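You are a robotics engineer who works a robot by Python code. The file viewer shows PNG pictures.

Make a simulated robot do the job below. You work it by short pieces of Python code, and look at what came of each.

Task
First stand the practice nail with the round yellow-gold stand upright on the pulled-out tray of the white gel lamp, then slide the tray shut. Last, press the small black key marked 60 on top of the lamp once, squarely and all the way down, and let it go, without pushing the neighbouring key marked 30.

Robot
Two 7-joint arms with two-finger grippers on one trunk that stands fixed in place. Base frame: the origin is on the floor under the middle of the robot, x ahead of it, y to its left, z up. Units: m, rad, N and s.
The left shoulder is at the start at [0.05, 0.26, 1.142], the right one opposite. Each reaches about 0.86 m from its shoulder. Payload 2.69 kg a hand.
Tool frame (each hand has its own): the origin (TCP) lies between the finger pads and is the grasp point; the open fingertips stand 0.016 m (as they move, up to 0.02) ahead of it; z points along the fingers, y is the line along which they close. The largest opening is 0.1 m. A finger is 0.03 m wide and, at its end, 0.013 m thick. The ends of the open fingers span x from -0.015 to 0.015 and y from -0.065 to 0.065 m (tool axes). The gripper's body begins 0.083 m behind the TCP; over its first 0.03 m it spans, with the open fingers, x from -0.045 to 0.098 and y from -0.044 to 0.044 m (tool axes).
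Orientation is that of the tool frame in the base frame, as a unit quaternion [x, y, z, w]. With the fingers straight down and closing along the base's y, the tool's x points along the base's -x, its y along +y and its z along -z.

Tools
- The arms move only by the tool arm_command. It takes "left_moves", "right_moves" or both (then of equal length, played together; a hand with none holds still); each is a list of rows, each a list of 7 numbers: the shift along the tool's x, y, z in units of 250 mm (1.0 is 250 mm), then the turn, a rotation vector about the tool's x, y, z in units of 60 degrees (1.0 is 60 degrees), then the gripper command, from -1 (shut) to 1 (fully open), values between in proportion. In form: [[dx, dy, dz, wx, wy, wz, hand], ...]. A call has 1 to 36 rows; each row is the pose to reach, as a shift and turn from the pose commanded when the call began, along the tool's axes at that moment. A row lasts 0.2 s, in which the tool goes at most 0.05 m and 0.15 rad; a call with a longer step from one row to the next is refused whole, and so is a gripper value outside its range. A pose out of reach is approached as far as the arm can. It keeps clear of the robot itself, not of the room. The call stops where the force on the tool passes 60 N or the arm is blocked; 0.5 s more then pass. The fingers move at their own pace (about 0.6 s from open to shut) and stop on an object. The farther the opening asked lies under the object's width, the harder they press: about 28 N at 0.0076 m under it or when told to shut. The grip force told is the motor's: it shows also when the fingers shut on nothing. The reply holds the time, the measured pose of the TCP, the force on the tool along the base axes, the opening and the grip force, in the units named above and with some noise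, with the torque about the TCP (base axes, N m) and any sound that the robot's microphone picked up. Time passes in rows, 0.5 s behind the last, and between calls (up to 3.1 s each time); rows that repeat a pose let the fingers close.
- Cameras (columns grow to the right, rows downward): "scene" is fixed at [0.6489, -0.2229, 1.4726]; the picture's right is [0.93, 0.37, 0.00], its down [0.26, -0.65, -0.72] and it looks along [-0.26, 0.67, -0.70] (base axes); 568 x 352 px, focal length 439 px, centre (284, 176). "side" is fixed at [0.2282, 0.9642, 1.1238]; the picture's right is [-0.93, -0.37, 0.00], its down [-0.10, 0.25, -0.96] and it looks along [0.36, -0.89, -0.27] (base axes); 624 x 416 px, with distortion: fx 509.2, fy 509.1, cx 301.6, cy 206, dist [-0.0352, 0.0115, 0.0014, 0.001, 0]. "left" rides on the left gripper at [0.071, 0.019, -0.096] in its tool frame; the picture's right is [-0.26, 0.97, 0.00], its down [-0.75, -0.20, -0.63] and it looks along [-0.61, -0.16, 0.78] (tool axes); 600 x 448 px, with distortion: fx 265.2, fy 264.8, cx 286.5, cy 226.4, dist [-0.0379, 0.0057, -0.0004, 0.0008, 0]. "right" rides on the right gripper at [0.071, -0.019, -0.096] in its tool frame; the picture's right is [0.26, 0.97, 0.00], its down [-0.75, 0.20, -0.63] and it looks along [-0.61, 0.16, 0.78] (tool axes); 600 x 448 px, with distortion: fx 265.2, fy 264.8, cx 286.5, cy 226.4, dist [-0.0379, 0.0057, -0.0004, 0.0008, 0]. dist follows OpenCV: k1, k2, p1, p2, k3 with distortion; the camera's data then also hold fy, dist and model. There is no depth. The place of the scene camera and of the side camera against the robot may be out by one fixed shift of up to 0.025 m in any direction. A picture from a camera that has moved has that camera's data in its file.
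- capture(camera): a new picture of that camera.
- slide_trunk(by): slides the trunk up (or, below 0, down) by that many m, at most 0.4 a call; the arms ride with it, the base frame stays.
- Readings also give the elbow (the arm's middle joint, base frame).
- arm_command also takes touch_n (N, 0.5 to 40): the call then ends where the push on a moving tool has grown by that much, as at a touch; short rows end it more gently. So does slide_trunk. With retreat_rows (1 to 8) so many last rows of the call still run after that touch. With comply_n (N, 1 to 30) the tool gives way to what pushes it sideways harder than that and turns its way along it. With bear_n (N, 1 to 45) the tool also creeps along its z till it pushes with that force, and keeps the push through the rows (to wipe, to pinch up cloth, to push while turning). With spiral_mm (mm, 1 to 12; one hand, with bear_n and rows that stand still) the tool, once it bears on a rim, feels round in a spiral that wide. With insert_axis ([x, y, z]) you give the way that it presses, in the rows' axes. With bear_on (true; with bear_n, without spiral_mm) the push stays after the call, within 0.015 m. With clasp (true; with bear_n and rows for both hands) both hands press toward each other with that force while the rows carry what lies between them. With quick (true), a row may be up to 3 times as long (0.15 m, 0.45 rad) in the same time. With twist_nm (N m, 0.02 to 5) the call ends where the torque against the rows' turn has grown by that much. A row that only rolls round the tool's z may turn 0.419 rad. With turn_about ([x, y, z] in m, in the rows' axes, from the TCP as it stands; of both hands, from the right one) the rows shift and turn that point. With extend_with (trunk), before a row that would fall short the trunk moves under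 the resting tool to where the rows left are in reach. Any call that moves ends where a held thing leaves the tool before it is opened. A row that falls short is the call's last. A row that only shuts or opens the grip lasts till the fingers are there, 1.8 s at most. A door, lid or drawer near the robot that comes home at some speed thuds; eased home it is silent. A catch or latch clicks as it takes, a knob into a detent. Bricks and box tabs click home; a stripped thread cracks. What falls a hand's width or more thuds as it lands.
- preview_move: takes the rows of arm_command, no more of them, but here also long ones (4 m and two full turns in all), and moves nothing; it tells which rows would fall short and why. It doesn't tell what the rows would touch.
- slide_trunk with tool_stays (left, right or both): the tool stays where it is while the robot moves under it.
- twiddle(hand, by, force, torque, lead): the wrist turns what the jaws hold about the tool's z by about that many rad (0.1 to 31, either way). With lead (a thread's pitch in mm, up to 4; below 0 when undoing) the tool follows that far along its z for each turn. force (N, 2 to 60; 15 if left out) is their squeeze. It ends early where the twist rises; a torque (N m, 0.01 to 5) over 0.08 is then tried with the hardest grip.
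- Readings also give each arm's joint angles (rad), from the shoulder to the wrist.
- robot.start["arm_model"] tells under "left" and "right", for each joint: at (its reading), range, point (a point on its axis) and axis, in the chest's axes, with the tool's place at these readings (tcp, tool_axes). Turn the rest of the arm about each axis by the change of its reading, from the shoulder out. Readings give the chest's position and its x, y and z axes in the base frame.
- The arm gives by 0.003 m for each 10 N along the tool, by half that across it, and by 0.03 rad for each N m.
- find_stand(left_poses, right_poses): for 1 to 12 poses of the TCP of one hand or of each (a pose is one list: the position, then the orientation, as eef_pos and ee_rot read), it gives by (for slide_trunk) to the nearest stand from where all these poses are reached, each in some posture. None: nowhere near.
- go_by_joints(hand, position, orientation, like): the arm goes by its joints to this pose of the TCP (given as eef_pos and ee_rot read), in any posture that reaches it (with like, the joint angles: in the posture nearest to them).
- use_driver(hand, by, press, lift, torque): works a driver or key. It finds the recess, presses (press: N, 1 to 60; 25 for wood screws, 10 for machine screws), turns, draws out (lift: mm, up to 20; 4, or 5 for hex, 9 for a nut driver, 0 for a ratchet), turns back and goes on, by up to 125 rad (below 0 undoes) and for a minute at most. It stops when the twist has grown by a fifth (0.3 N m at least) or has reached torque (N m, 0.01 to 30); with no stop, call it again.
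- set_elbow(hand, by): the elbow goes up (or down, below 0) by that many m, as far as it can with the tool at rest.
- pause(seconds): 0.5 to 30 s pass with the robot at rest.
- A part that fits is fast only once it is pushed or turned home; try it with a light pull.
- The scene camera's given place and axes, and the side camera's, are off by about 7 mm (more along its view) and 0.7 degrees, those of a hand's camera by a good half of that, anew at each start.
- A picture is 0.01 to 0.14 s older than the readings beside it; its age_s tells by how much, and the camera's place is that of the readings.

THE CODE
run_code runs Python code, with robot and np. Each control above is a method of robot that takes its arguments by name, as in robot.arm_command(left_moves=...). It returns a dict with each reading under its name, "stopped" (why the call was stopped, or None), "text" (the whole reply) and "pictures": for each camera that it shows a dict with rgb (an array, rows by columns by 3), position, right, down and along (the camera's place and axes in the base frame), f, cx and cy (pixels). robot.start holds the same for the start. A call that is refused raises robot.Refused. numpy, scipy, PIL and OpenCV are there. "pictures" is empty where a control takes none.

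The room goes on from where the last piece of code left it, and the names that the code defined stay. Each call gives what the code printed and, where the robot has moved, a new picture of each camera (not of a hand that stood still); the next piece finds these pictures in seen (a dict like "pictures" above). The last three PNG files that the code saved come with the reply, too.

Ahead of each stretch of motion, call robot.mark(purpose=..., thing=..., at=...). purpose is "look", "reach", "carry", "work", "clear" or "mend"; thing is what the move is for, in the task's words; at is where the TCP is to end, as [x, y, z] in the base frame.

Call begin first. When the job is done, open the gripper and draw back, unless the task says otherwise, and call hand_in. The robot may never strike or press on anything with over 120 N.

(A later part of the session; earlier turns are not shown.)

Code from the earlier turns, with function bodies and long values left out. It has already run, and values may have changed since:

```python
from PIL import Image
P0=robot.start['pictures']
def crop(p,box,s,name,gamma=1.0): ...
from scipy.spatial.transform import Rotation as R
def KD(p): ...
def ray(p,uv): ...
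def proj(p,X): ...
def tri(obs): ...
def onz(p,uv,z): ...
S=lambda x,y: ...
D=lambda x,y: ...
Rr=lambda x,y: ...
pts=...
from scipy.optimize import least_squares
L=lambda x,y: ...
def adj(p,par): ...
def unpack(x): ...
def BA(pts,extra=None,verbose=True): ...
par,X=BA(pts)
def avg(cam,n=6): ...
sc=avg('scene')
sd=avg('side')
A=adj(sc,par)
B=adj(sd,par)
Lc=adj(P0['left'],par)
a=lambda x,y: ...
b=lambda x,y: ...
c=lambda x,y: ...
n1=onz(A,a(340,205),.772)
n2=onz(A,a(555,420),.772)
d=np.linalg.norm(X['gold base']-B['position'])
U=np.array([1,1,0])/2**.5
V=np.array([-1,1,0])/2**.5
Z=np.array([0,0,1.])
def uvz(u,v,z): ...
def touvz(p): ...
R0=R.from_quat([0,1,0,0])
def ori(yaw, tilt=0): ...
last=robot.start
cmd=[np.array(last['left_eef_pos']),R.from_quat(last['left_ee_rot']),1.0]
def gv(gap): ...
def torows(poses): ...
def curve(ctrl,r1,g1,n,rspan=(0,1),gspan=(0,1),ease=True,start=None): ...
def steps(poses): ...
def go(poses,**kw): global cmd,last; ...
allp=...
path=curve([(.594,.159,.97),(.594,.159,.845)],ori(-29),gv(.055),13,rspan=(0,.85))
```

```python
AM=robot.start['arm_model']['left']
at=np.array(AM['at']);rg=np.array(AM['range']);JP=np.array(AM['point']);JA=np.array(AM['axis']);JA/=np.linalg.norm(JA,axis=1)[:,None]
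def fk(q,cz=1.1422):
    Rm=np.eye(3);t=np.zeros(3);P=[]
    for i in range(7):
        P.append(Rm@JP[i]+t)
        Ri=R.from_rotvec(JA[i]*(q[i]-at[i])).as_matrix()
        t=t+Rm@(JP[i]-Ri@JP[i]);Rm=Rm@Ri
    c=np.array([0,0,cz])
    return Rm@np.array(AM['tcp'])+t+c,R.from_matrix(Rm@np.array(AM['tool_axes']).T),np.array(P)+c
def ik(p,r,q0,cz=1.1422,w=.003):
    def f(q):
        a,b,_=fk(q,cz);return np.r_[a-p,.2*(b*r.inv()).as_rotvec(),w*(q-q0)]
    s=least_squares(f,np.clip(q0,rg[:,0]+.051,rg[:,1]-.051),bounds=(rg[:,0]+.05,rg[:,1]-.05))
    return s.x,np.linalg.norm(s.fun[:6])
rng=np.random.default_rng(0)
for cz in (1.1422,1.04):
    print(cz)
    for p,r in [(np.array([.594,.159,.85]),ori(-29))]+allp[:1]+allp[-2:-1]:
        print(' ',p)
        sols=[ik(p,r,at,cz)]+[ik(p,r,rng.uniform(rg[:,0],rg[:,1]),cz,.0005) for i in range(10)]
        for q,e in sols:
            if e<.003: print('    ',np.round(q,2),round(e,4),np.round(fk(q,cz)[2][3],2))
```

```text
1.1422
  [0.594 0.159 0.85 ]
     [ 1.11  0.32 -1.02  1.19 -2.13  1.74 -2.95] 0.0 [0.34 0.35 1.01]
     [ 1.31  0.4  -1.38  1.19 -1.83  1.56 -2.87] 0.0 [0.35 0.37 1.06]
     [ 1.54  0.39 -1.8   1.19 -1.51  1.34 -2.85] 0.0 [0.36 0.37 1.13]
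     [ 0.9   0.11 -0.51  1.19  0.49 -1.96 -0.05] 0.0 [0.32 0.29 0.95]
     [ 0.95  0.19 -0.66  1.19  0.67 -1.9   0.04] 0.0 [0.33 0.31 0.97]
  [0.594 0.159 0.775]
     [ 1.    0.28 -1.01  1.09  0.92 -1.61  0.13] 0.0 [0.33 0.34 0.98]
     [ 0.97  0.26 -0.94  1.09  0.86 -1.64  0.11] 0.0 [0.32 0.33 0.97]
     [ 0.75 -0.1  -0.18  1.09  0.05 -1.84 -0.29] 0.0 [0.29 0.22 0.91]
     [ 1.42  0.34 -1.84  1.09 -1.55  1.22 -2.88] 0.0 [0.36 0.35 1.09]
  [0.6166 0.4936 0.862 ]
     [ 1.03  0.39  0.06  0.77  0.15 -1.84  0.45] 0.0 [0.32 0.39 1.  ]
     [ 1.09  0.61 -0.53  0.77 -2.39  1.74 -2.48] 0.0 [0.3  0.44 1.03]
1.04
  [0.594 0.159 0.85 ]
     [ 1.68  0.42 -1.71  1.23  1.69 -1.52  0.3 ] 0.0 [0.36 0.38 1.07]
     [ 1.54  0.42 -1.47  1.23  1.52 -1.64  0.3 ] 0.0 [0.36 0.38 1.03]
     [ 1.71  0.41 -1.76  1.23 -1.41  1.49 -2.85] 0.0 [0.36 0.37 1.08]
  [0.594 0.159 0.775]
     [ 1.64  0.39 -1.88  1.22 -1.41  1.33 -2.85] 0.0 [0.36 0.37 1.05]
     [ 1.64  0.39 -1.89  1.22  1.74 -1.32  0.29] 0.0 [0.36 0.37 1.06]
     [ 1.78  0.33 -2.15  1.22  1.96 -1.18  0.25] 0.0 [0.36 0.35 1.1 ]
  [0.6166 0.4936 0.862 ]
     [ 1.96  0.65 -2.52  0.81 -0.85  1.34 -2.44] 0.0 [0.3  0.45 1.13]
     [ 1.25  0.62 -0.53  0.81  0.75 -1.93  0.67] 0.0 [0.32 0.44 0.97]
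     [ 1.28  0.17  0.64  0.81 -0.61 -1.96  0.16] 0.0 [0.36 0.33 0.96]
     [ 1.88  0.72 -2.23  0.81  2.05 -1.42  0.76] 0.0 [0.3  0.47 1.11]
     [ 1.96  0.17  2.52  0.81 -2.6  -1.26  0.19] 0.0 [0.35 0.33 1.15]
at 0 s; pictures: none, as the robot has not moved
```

```python
pt=np.array([.594,.159,.86])
for q0 in ([1.3,.4,-1.38,1.19,1.31,-1.56,.27],[1.0,.3,-.9,1.19,.9,-1.7,.1]):
    qT,e=ik(pt,ori(-29),np.array(q0));print(qT,e)
    for t in np.linspace(0,1,11):
        p,r,P=fk(at+(qT-at)*t);print('  ',round(t,1),p,r.apply([0,0,1]),'elbow',P[3],'wrist',P[5])
q=qT
for p,r in allp:
    q,e=ik(p,r,q);print(np.round(q,2),round(e,4),fk(q)[2][3])
```

```text
[ 1.3176  0.3991 -1.3721  1.2024  1.3185 -1.577   0.273 ] 1.0004038309087354e-06
   0.0 [0.3869 0.4671 1.0673] [ 0.0002  0.0004 -1.    ] elbow [0.0851 0.572  1.2457] wrist [0.3869 0.467  1.2723]
   0.1 [0.3874 0.5008 1.0339] [ 0.0273 -0.0988 -0.9947] elbow [0.0701 0.585  1.1991] wrist [0.3819 0.521  1.2379]
   0.2 [0.3934 0.5146 0.9903] [ 0.0404 -0.1964 -0.9797] elbow [0.0691 0.5899 1.1499] wrist [0.3852 0.5549 1.1912]
   0.3 [0.4075 0.5072 0.943 ] [ 0.0361 -0.285  -0.9579] elbow [0.0823 0.5866 1.1025] wrist [0.4002 0.5656 1.1393]
   0.4 [0.4297 0.4796 0.8986] [ 0.0135 -0.3552 -0.9347] elbow [0.1085 0.5751 1.0611] wrist [0.427  0.5524 1.0902]
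   0.5 [0.4576 0.4354 0.8627] [-0.0244 -0.3971 -0.9174] elbow [0.1451 0.5558 1.0294] wrist [0.4626 0.5168 1.0508]
   0.6 [0.4878 0.3798 0.8387] [-0.0687 -0.4018 -0.9132] elbow [0.1888 0.5294 1.0101] wrist [0.5019 0.4621 1.0259]
   0.7 [0.5172 0.319  0.8272] [-0.1055 -0.363  -0.9258] elbow [0.2355 0.4966 1.0047] wrist [0.5389 0.3934 1.017 ]
   0.8 [0.5443 0.259  0.8275] [-0.117  -0.2792 -0.9531] elbow [0.281  0.4583 1.0134] wrist [0.5683 0.3163 1.0229]
   0.9 [0.5694 0.2047 0.8385] [-0.0858 -0.1547 -0.9842] elbow [0.3212 0.4158 1.0353] wrist [0.587  0.2364 1.0403]
   1.0 [0.594 0.159 0.86 ] [ 0. -0. -1.] elbow [0.3527 0.3701 1.0679] wrist [0.594 0.159 1.065]
[ 1.0669  0.2879 -0.894   1.2023  0.9154 -1.8186  0.1545] 6.226267768671912e-06
   0.0 [0.3869 0.4671 1.0673] [ 0.0002  0.0004 -1.    ] elbow [0.0851 0.572  1.2457] wrist [0.3869 0.467  1.2723]
   0.1 [0.3891 0.5063 1.0378] [ 0.0364 -0.0652 -0.9972] elbow [0.0713 0.5855 1.1959] wrist [0.3816 0.5197 1.2423]
   0.2 [0.3944 0.5281 0.997 ] [ 0.0529 -0.1315 -0.9899] elbow [0.0699 0.59   1.1436] wrist [0.3836 0.5551 1.1999]
   0.3 [0.4064 0.5301 0.9502] [ 0.0505 -0.1951 -0.9795] elbow [0.0813 0.5853 1.0924] wrist [0.3961 0.5701 1.151 ]
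   0.4 [0.4263 0.512  0.9039] [ 0.0312 -0.2494 -0.9679] elbow [0.1044 0.5716 1.0461] wrist [0.42   0.5631 1.1023]
   0.5 [0.453  0.4756 0.8642] [-0.0011 -0.286  -0.9582] elbow [0.1374 0.5493 1.0081] wrist [0.4533 0.5343 1.0606]
   0.6 [0.4842 0.4245 0.8356] [-0.0392 -0.2961 -0.9543] elbow [0.1774 0.519  0.981 ] wrist [0.4923 0.4852 1.0313]
   0.7 [0.5165 0.3629 0.8208] [-0.0722 -0.2729 -0.9593] elbow [0.221  0.4816 0.9664] wrist [0.5313 0.4189 1.0175]
   0.8 [0.5469 0.2956 0.8205] [-0.0861 -0.2133 -0.9732] elbow [0.2646 0.4382 0.9649] wrist [0.5646 0.3393 1.02  ]
   0.9 [0.5732 0.2266 0.834 ] [-0.066  -0.1197 -0.9906] elbow [0.3044 0.3901 0.976 ] wrist [0.5868 0.2511 1.0371]
   1.0 [0.594 0.159 0.86 ] [ 0. -0. -1.] elbow [0.337  0.3387 0.9982] wrist [0.594 0.159 1.065]
[ 0.97  0.26 -0.94  1.09  0.86 -1.64  0.1 ] 0.0 [0.3231 0.3302 0.9697]
[ 0.62  0.8  -0.48  1.36  0.92 -1.7   0.94] 0.0001 [0.2024 0.4909 0.9613]
[ 0.31  0.87 -0.46  1.91  0.76 -1.69  1.32] 0.0001 [0.1347 0.5072 0.9397]
[ 0.62  0.8  -0.49  1.32  0.77 -1.56  0.92] 0.0001 [0.2026 0.4898 0.9601]
[ 1.09  0.61 -0.55  0.77  0.77 -1.73  0.67] 0.0001 [0.3022 0.4418 1.0298]
[ 0.92  0.81 -0.46  0.99  0.87 -1.78  0.64] 0.0 [0.2468 0.4929 1.0144]
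at 0 s; pictures: none, as the robot has not moved
```

```python
pt=np.array([.594,.159,.915])
qT,e=ik(pt,ori(-29),np.array([1.35,.4,-1.38,1.19,1.31,-1.56,.27]));print(qT,e)
robot.mark(purpose="reach",thing="practice nail with the round yellow-gold stand",at=[.594,.159,.775])
last=robot.go_by_joints(hand='left',position=[float(x) for x in pt],orientation=[float(x) for x in ori(-29).as_quat()],like=[float(x) for x in qT])
print(last['text'])
cmd=[pt,ori(-29),1.0]
```

```text
[ 1.4035  0.4092 -1.3512  1.2314  1.3748 -1.6617  0.2902] 5.003611651417347e-06
t: 3.6
left_eef_pos: [0.5942, 0.1586, 0.9129]
left_ee_rot: [0.25, 0.968, 0.0, -0.003]
left_wrist_force: [1.3, -0.2, -0.2]
left_moment: [0.01, 0.01, 0.01]
left_finger_gap: 0.1
left_grasp_force: 0.0
left_joint angles: [1.375, 0.398, -1.304, 1.222, 1.337, -1.689, 0.283]
left_elbow: [0.354, 0.3697, 1.0891]
right_eef_pos: [0.3755, 0.0281, 1.1368]
right_ee_rot: [-0.001, 1.0, 0.0, 0.0]
right_wrist_force: [-0.1, 0.4, -0.1]
right_moment: [-0.02, 0.01, 0.01]
right_finger_gap: 0.0999
right_grasp_force: 0.0
right_joint angles: [2.025, 0.138, -1.466, 1.614, -1.11, 1.707, -1.611]
right_elbow: [0.344, -0.2869, 1.2895]
trunk travel left (down, up): [-0.2, 0.123]
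chest position: [-0.0007, -0.0001, 1.1429]
chest axes: [[1.0, 0.0, -0.0002], [0.0, 1.0, 0.0], [0.0002, 0.0, 1.0]]
at 4 s; pictures: scene, left, side
```

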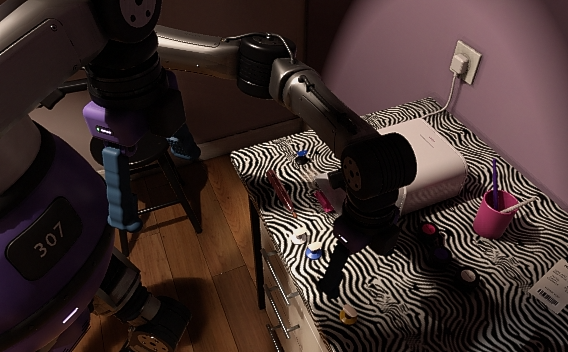

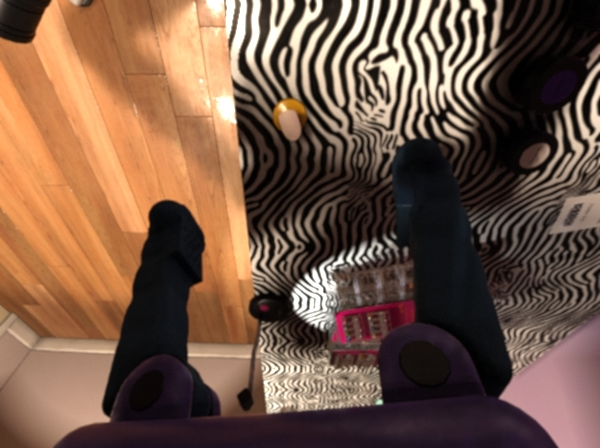

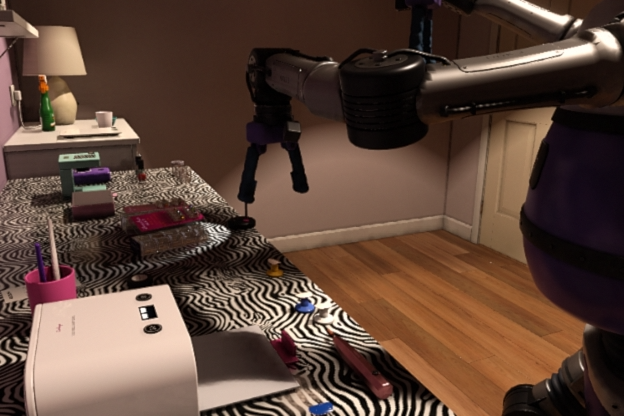

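```python
l1=avg('left');s1=avg('side');c1=avg('scene')
crop(l1,(260,88,320,148),14,'a.png',.8)
crop(s1,(225,110,325,220),8,'b.png',.6)
crop(l1,(490,30,600,190),6,'c.png',.5)
q=adj(l1,par)
for k in('gold base','gold nail','purplepot','whitepot'):print(k,proj(q,X[k]))
st1=dict(last)
```

```text
gold base [[288.7574 116.9982]]
gold nail [[289.7759 126.0983]]
purplepot [[551.376   87.8438]]
whitepot [[529.1629 155.2773]]
at 4 s; pictures: a.png, b.png, c.png
```

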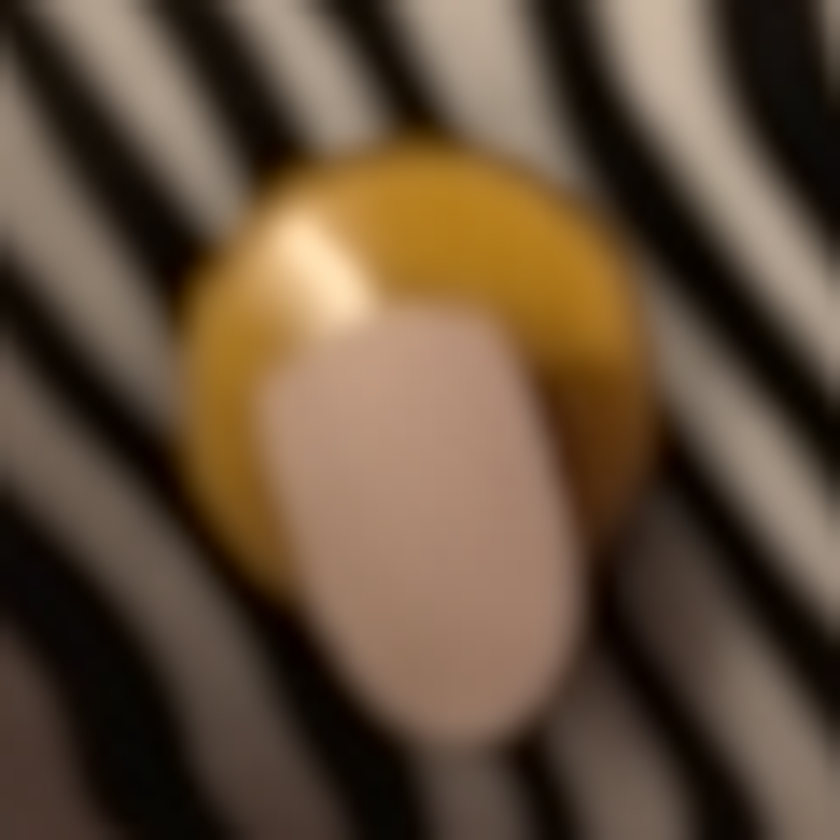

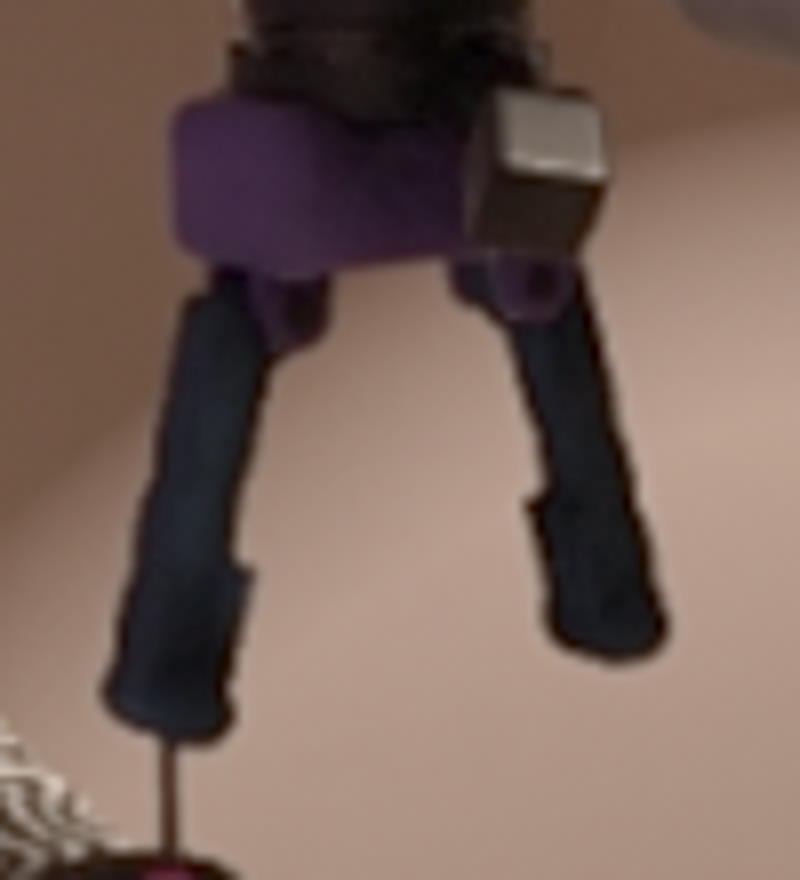

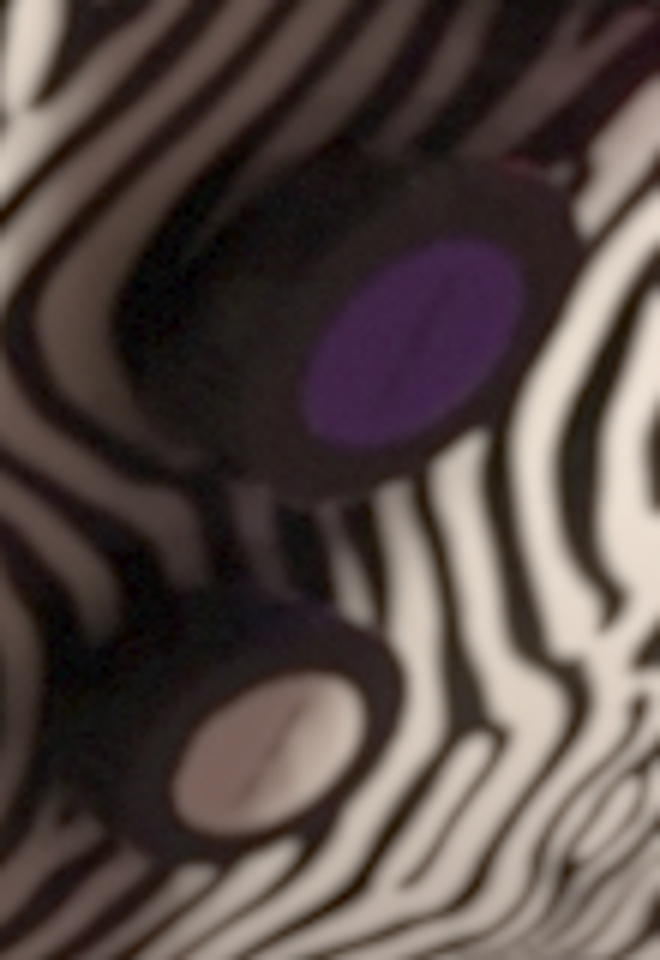

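```python
g=lambda x,y:(l1,(260+x/14-.5,88+y/14-.5))
h=lambda x,y:(l1,(490+x/6-.5,30+y/6-.5))
pts['gold base'].append(g(417,385));pts['gold nail'].append(g(422,520))
pts['purplepot'].append(h(413,342));pts['whitepot'].append(h(270,753))
par,X=BA(pts)
q=adj(l1,par);zn=X['gold nail'][2]
for nm,e in dict(left=[(255,400),(300,570)],right=[(497,315),(575,540)],ends=[(375,310),(465,748)]).items():
    a_,b_=[onz(q,g(*w)[1],zn) for w in e];print(nm,a_,b_,np.degrees(np.arctan2(*(b_-a_)[1::-1])),np.linalg.norm(a_-b_))
print([onz(q,g(*w)[1],X['gold base'][2]) for w in[(180,400),(655,380),(420,145)]])
```

```text
{'scene': array([-0.0021,  0.0002,  0.0041, -0.0017, -0.0103, -0.0006]), 'side': array([-0.0007, -0.0016,  0.004 , -0.0003, -0.0052, -0.0034]), 'left': array([-0.0006, -0.001 , -0.0031, -0.0035, -0.0056, -0.0031]), 'right': array([ 0.0006,  0.0019,  0.0065, -0.0062, -0.0018,  0.0048]), 'shift': array([-0.0087, -0.0135,  0.001 ])}
gold base [0.593  0.1599 0.7531] [[0.1, -0.4], [0.0, 0.1], [-0.2, -0.5], [0.1, 0.2]]
gold nail [0.5945 0.1591 0.7758] [[0.1, 0.1], [0.3, -0.2], [0.0, -0.4], [0.2, 0.1]]
blue base [0.4912 0.2671 0.753 ] [[-0.0, -0.1], [-0.1, -0.1], [-0.1, -0.4], [0.1, 0.1]]
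key near(-y) [0.6154 0.4913 0.8487] [[0.2, -0.2], [0.2, 0.1], [-0.1, 0.0], [0.0, 0.0]]
key far(+y) [0.5563 0.5503 0.849 ] [[0.2, -0.3], [0.0, 0.0], [-0.2, -0.1], [-0.0, -0.1]]
tray corner +y [0.4201 0.4651 0.7583] [[-1.1, 0.7], [-0.4, -0.5], [-0.1, -0.5], [0.8, -0.1]]
tray corner -y [0.5314 0.3526 0.7575] [[-0.1, 0.2], [0.1, -0.2], [0.3, -0.0]]
bluenail [0.3736 0.5153 0.776 ] [[0.2, 0.1], [-0.0, -0.1], [-0.2, 0.3], [-0.0, -0.5]]
pinkpot [0.6922 0.3946 0.7723] [[0.0, -0.0], [-0.0, -0.0]]
purplepot [0.7239 0.3423 0.7734] [[0.3, 0.2], [-0.2, 0.1], [0.6, 0.5], [-0.2, -0.2]]
whitepot [0.7769 0.3108 0.7738] [[-0.5, 0.2], [-0.3, 0.7], [0.4, 0.4], [-0.5, 0.2], [-0.1, -0.1]]
drill tip [0.4244 0.3381 0.7612] [[0.5, 0.3], [-0.6, 0.0], [0.5, 0.3], [0.1, 0.3]]
drill btn [0.3388 0.4228 0.7699] [[0.0, 0.0], [0.0, 0.0]]
tab +y out [0.4408 0.4156 0.7585] [[0.3, -0.1], [0.6, 0.0], [-0.3, 0.8]]
tab -y in [0.4942 0.3865 0.758 ] [[-0.6, 0.3], [-0.3, 0.4], [-0.3, -0.5]]
left [0.5819 0.1566 0.7758] [0.5912 0.1512 0.7758] -29.722196115290135 0.010782196701969064
right [0.5885 0.1707 0.7758] [0.6019 0.1651 0.7758] -23.04957312042435 0.014523358354628549
ends [0.5832 0.1656 0.7758] [0.6069 0.1509 0.7758] -31.81240169990648 0.02794114084327042
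[array([0.5824, 0.1477, 0.7531]), array([0.6036, 0.1717, 0.7531]), array([0.582 , 0.1705, 0.7531])]
at 4 s; pictures: none, as the robot has not moved
```

```python
go(curve([(.5932,.1598,.815)],ori(-28),gv(.044),6,gspan=(0,.8)))
l2=avg('left');s2=avg('side')
crop(l2,(200,100,400,280),5,'a.png',.6)
crop(s2,(235,205,315,290),10,'b.png',.6)
print(proj(adj(l2,par),[X['gold base'],X['gold nail']]))
```

```text
t: 5.3
left_eef_pos: [0.5921, 0.1608, 0.8147]
left_ee_rot: [0.241, 0.971, -0.001, 0.0]
left_wrist_force: [0.5, -0.4, 0.1]
left_moment: [-0.03, -0.01, 0.04]
left_finger_gap: 0.044
left_grasp_force: 0.1
left_joint angles: [1.239, 0.387, -1.37, 1.166, 1.262, -1.513, 0.269]
left_elbow: [0.3499, 0.3634, 1.0446]
left joints allow a turn about the tool's z of: [3.316, -2.793]
trunk travel left (down, up): [-0.2, 0.123]
chest position: [-0.0005, 0.0, 1.1416]
stopped: None | uvz [ 0.5324 -0.305   0.8147] | err [-0.0011  0.001  -0.0003] [-0.0019  0.0005  0.0021]
[[289.3407 163.3891]
 [290.2113 183.2601]]
at 5 s; pictures: scene, left, side, a.png, b.png
```

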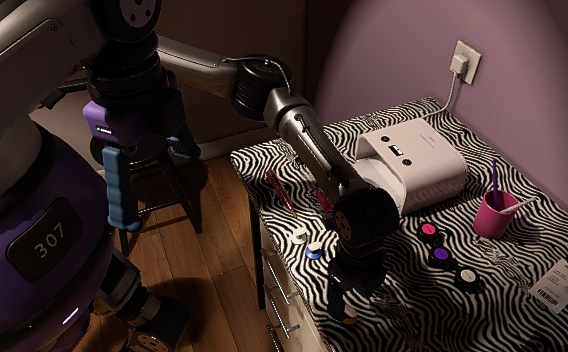

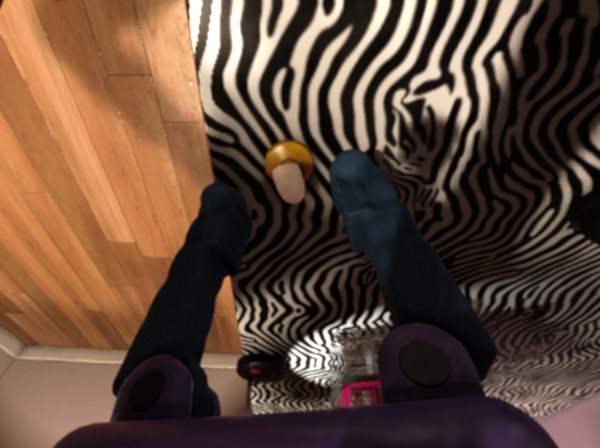

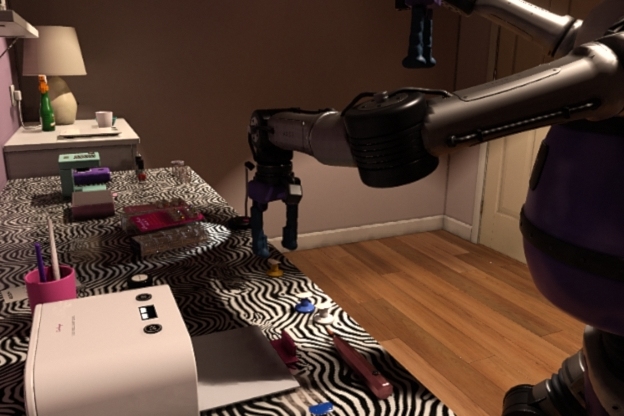

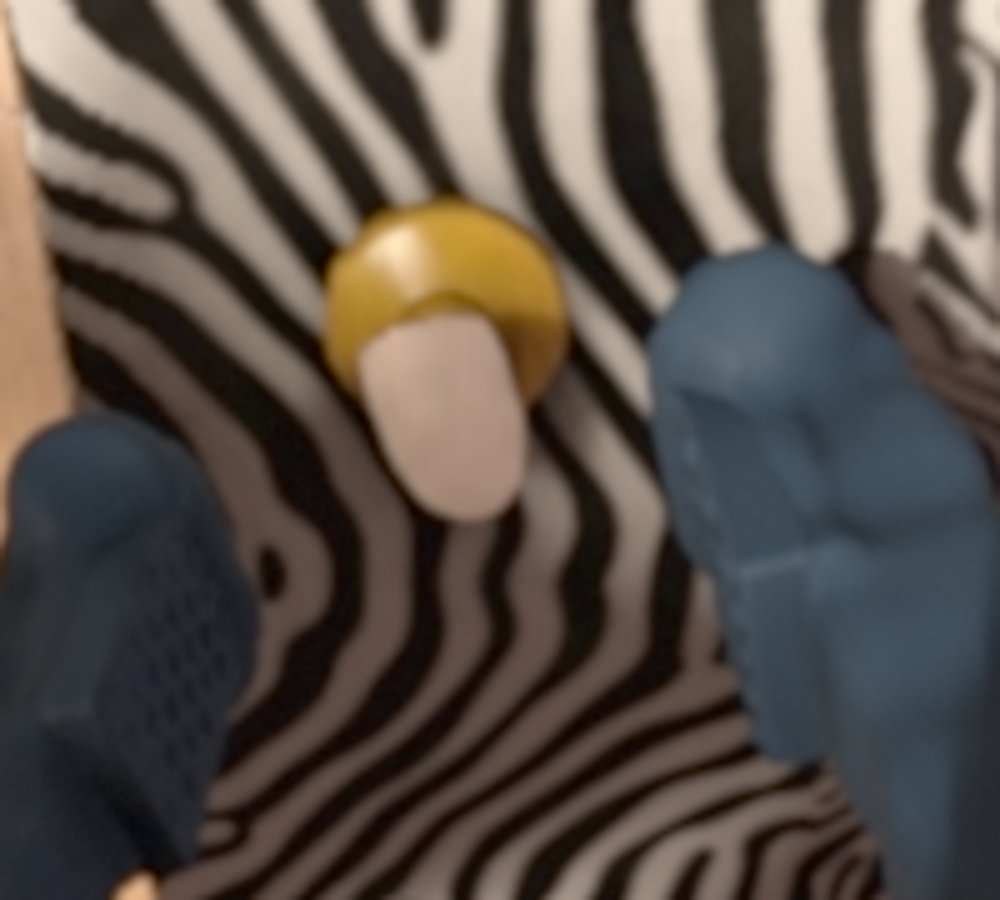

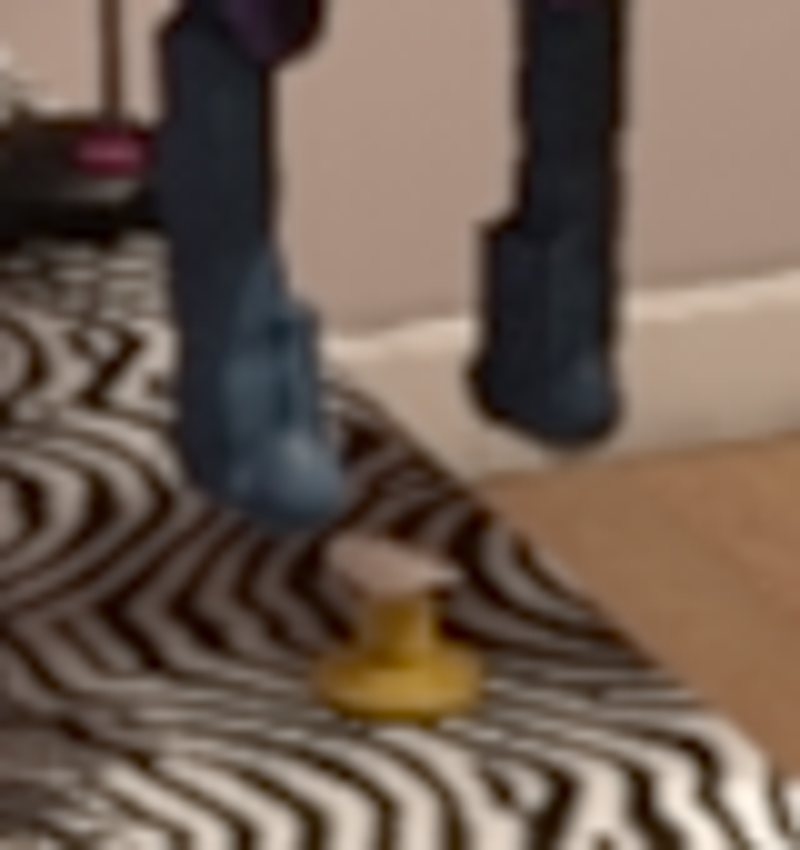

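```python
g2=lambda x,y:(l2,(200+x/5-.5,100+y/5-.5))
pts['gold base'].append(g2(447,316));pts['gold nail'].append(g2(445,415))
par,X=BA(pts,verbose=False);print(par,X['gold base'],X['gold nail'],X['tray corner +y'],X['key near(-y)'])
from PIL import ImageDraw
def overlay(p,box,s,name,P,gamma=.6):
    im=Image.fromarray((255*(p['rgb']/255.)**gamma).astype(np.uint8)).crop(box)
    im=im.resize((im.width*s,im.height*s),Image.BICUBIC);d=ImageDraw.Draw(im)
    for uv in proj(adj(p,par),np.array(P)):
        x,y=(uv[0]+.5-box[0])*s,(uv[1]+.5-box[1])*s;d.ellipse([x-2,y-2,x+2,y+2],fill=(0,255,0))
    im.save(name)
def tool(pp,st=None):
    st=st or last
    return R.from_quat(st['left_ee_rot']).apply(pp)+np.array(st['left_eef_pos'])
tips=[[x,sg*y,z] for sg in(-1,1) for x in(-.015,0,.015) for y,z in[(.0285,.0195),(.022,.013),(.035,.013)]]
gb=X['gold base']
ring=[[gb[0]+.016*np.cos(t),gb[1]+.016*np.sin(t),.749] for t in np.linspace(0,6.28,16)]
overlay(s2,(235,205,315,290),10,'b.png',list(tool(tips))+ring+[[gb[0],gb[1],z] for z in(.76,.77,.78)])
overlay(l2,(180,100,400,280),5,'a.png',list(tool(tips))+ring+list(tool([[0,0,z] for z in(0,.02,.04,.06)])))
```

```text
{'scene': array([-0.0021,  0.0004,  0.0043, -0.0016, -0.0104, -0.0007]), 'side': array([-0.0007, -0.0017,  0.0039, -0.0005, -0.0053, -0.0042]), 'left': array([-0.    , -0.0006, -0.0025, -0.0018, -0.0078, -0.0049]), 'right': array([ 0.0003,  0.0017,  0.0069, -0.0057, -0.0021,  0.0046]), 'shift': array([-0.0086, -0.0141,  0.0005])} [0.593  0.1595 0.7523] [0.5943 0.1585 0.7751] [0.42   0.4646 0.7577] [0.6153 0.4909 0.848 ]
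at 5 s; pictures: b.png, a.png
```

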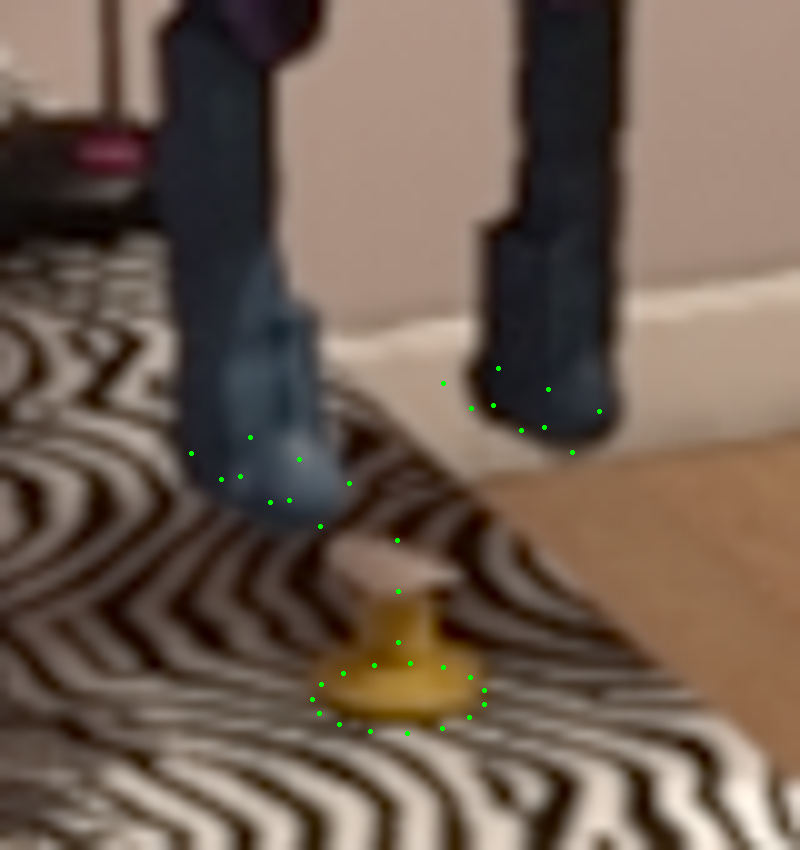

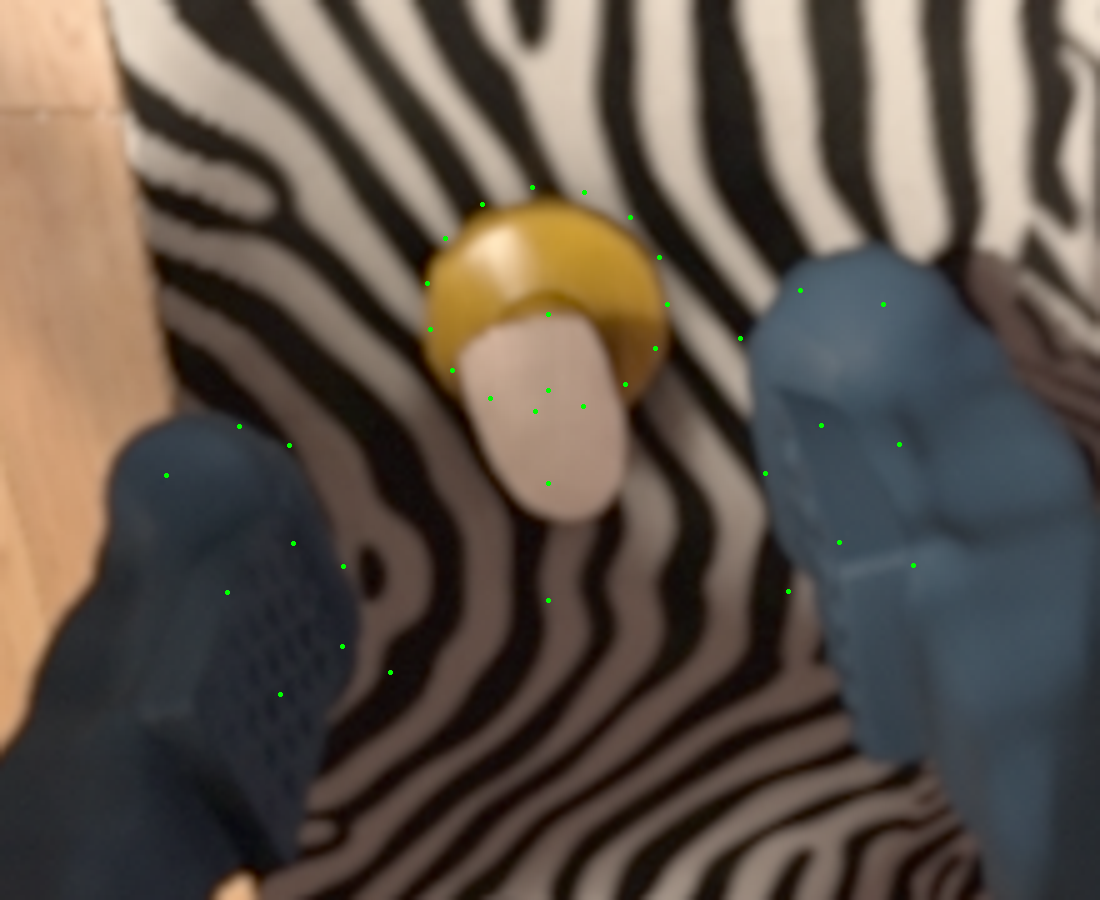

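```python
path=curve([(.5940,.1588,.7785)],ori(-28),gv(.034),5)
p_,r_,_=path[-1]
path+=[(p_,r_,gv(.022)),(p_,r_,gv(.010)),(p_,r_,gv(.010)),(p_,r_,gv(.010))]
go(path)
l3=avg('left',3);s3=avg('side',3)
crop(l3,(200,120,400,300),5,'a.png',.6)
crop(s3,(235,215,315,290),10,'b.png',.6)
```

```text
t: 7.8
left_eef_pos: [0.5943, 0.158, 0.779]
left_ee_rot: [0.241, 0.971, -0.001, 0.0]
left_wrist_force: [0.2, -0.5, -0.6]
left_mean force: [0.05, -0.18, -0.1]
left_moment: [0.03, 0.02, 0.01]
left_finger_gap: 0.0115
left_grasp_force: 2.7
left_joint angles: [1.19, 0.356, -1.382, 1.098, 1.23, -1.452, 0.241]
left_elbow: [0.3445, 0.3572, 1.0279]
left joints allow a turn about the tool's z of: [3.142, -2.793]
trunk travel left (down, up): [-0.2, 0.123]
chest position: [-0.0005, 0.0, 1.1416]
stopped: None | uvz [ 0.532  -0.3085  0.779 ] | err [ 0.0003 -0.0008  0.0005] [-0.0019  0.0005  0.0021]
at 8 s; pictures: scene, left, side, a.png, b.png
```

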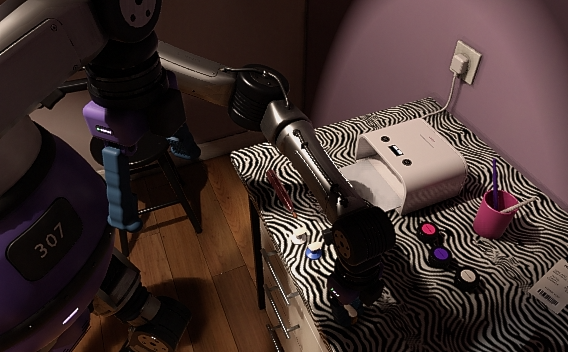

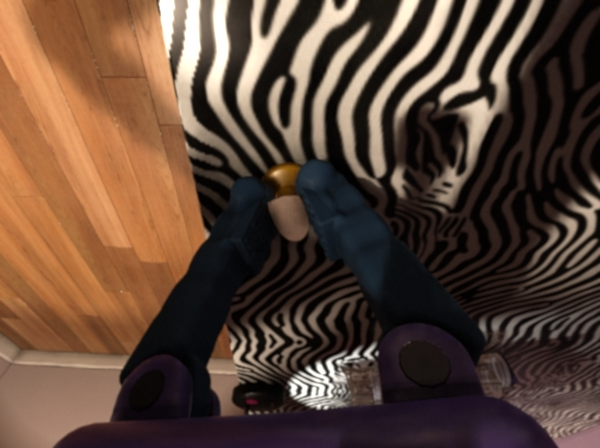

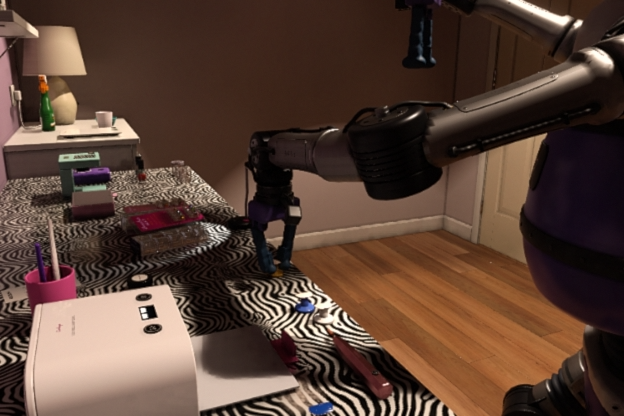

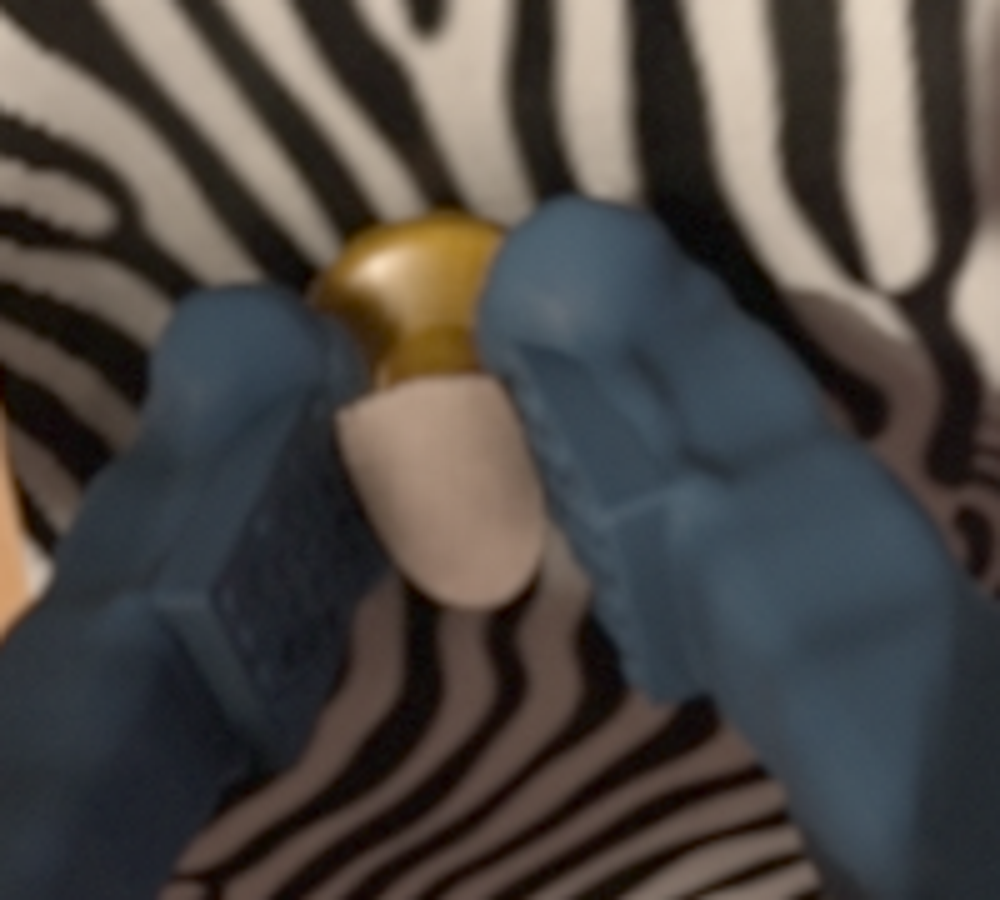

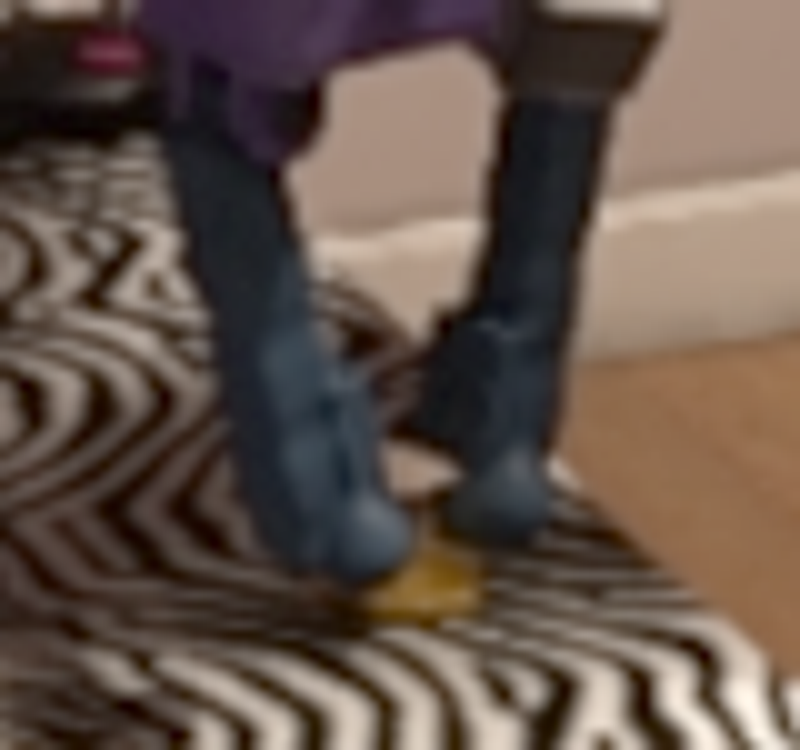

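```python
for k in('tray corner +y','tray corner -y','key near(-y)','key far(+y)'):print(k,touvz(X[k]))
tgt=uvz(.688,-.047,.806)
robot.mark(purpose="carry",thing="practice nail with the round yellow-gold stand",at=[float(tgt[0]),float(tgt[1]),.787])
G=gv(.0065)
p_,r_,_=cmd
path=[(p_,r_,G),(p_,r_,G)]+curve([p_+[0,0,.11],tgt+[0,-.02,.09],tgt],ori(45),G,16,rspan=(.1,.92),start=(p_,r_,G))
print(steps(path));pv=robot.preview_move(left_moves=torows(path))['text'];print(pv)
assert 'fall short' not in pv or 'no ' in pv.lower()
go(path)
l4=avg('left');s4=avg('side');c4=avg('scene')
```

```text
tray corner +y [0.6254 0.0315 0.7577]
tray corner -y [ 0.6246 -0.1268  0.7569]
key near(-y) [ 0.7822 -0.0879  0.848 ]
key far(+y) [ 0.7821 -0.0045  0.8483]
(np.float64(0.030900621200429395), 0.13056816282143419)
every row is in reach
t: 12.0
left_eef_pos: [0.5196, 0.4537, 0.805]
left_ee_rot: [-0.384, 0.923, 0.001, 0.0]
left_wrist_force: [-0.3, -0.4, 0.0]
left_moment: [0.0, -0.02, -0.03]
left_finger_gap: 0.0115
left_grasp_force: 14.1
left_joint angles: [1.04, 1.033, -1.19, 1.388, 1.326, -1.442, 1.105]
left_elbow: [0.2108, 0.5323, 1.0572]
left joints allow a turn about the tool's z of: [4.014, -1.92]
trunk travel left (down, up): [-0.2, 0.123]
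chest position: [-0.0009, -0.0003, 1.1442]
stopped: None | uvz [ 0.6882 -0.0466  0.805 ] | err [-0.0001  0.0004 -0.001 ] [0.0018 0.0008 0.0031]
at 12 s; pictures: scene, left, side
```

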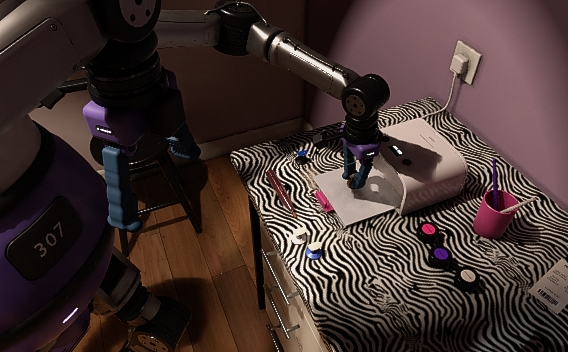

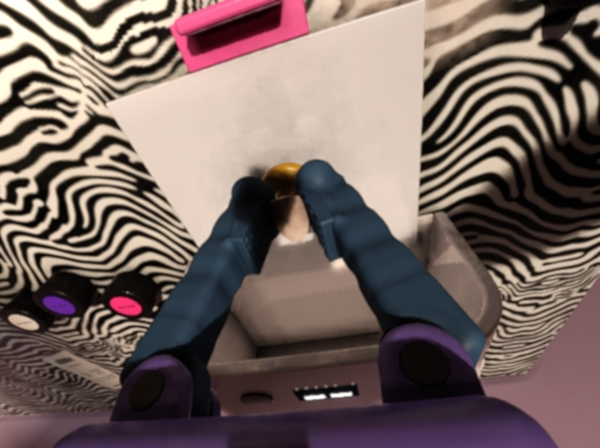

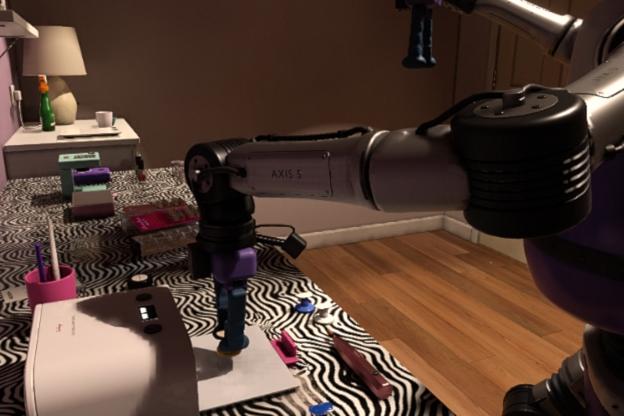

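```python
p_,r_,_=cmd
path=[(np.array([p_[0],p_[1],z]),r_,G) for z in(.801,.796,.792,.790,.788,.7865,.785,.7835,.782)]
go(path,touch_n=2.0)
l5=avg('left',3);s5=avg('side',3)
crop(l5,(200,120,400,300),5,'a.png',.7)
crop(s5,(195,305,275,380),10,'b.png',.6)
```

```text
t: 14.0
left_eef_pos: [0.5208, 0.4538, 0.7875]
left_ee_rot: [-0.383, 0.924, -0.001, 0.001]
left_wrist_force: [-0.5, 0.2, 0.5]
left_moment: [0.03, 0.01, 0.0]
left_finger_gap: 0.0115
left_grasp_force: 14.0
left_joint angles: [1.033, 1.021, -1.227, 1.363, 1.326, -1.396, 1.101]
left_elbow: [0.2152, 0.5339, 1.0533]
left joints allow a turn about the tool's z of: [4.014, -1.92]
trunk travel left (down, up): [-0.202, 0.121]
chest position: [-0.001, -0.0003, 1.1444]
stopped in row 8 (left hand): the force on the tool changed by as much as was asked; the commanded pose now lies on the row's line, as far along as the tool got
stopped: stopped in row 8 (left hand): the force on the tool changed by as much as was asked; the commanded pose now lies on the row's line, as far along as the tool got | uvz [ 0.6891 -0.0474  0.7875] | err [0. 0. 0.] [0. 0. 0.]
at 14 s; pictures: scene, left, side, a.png, b.png
```

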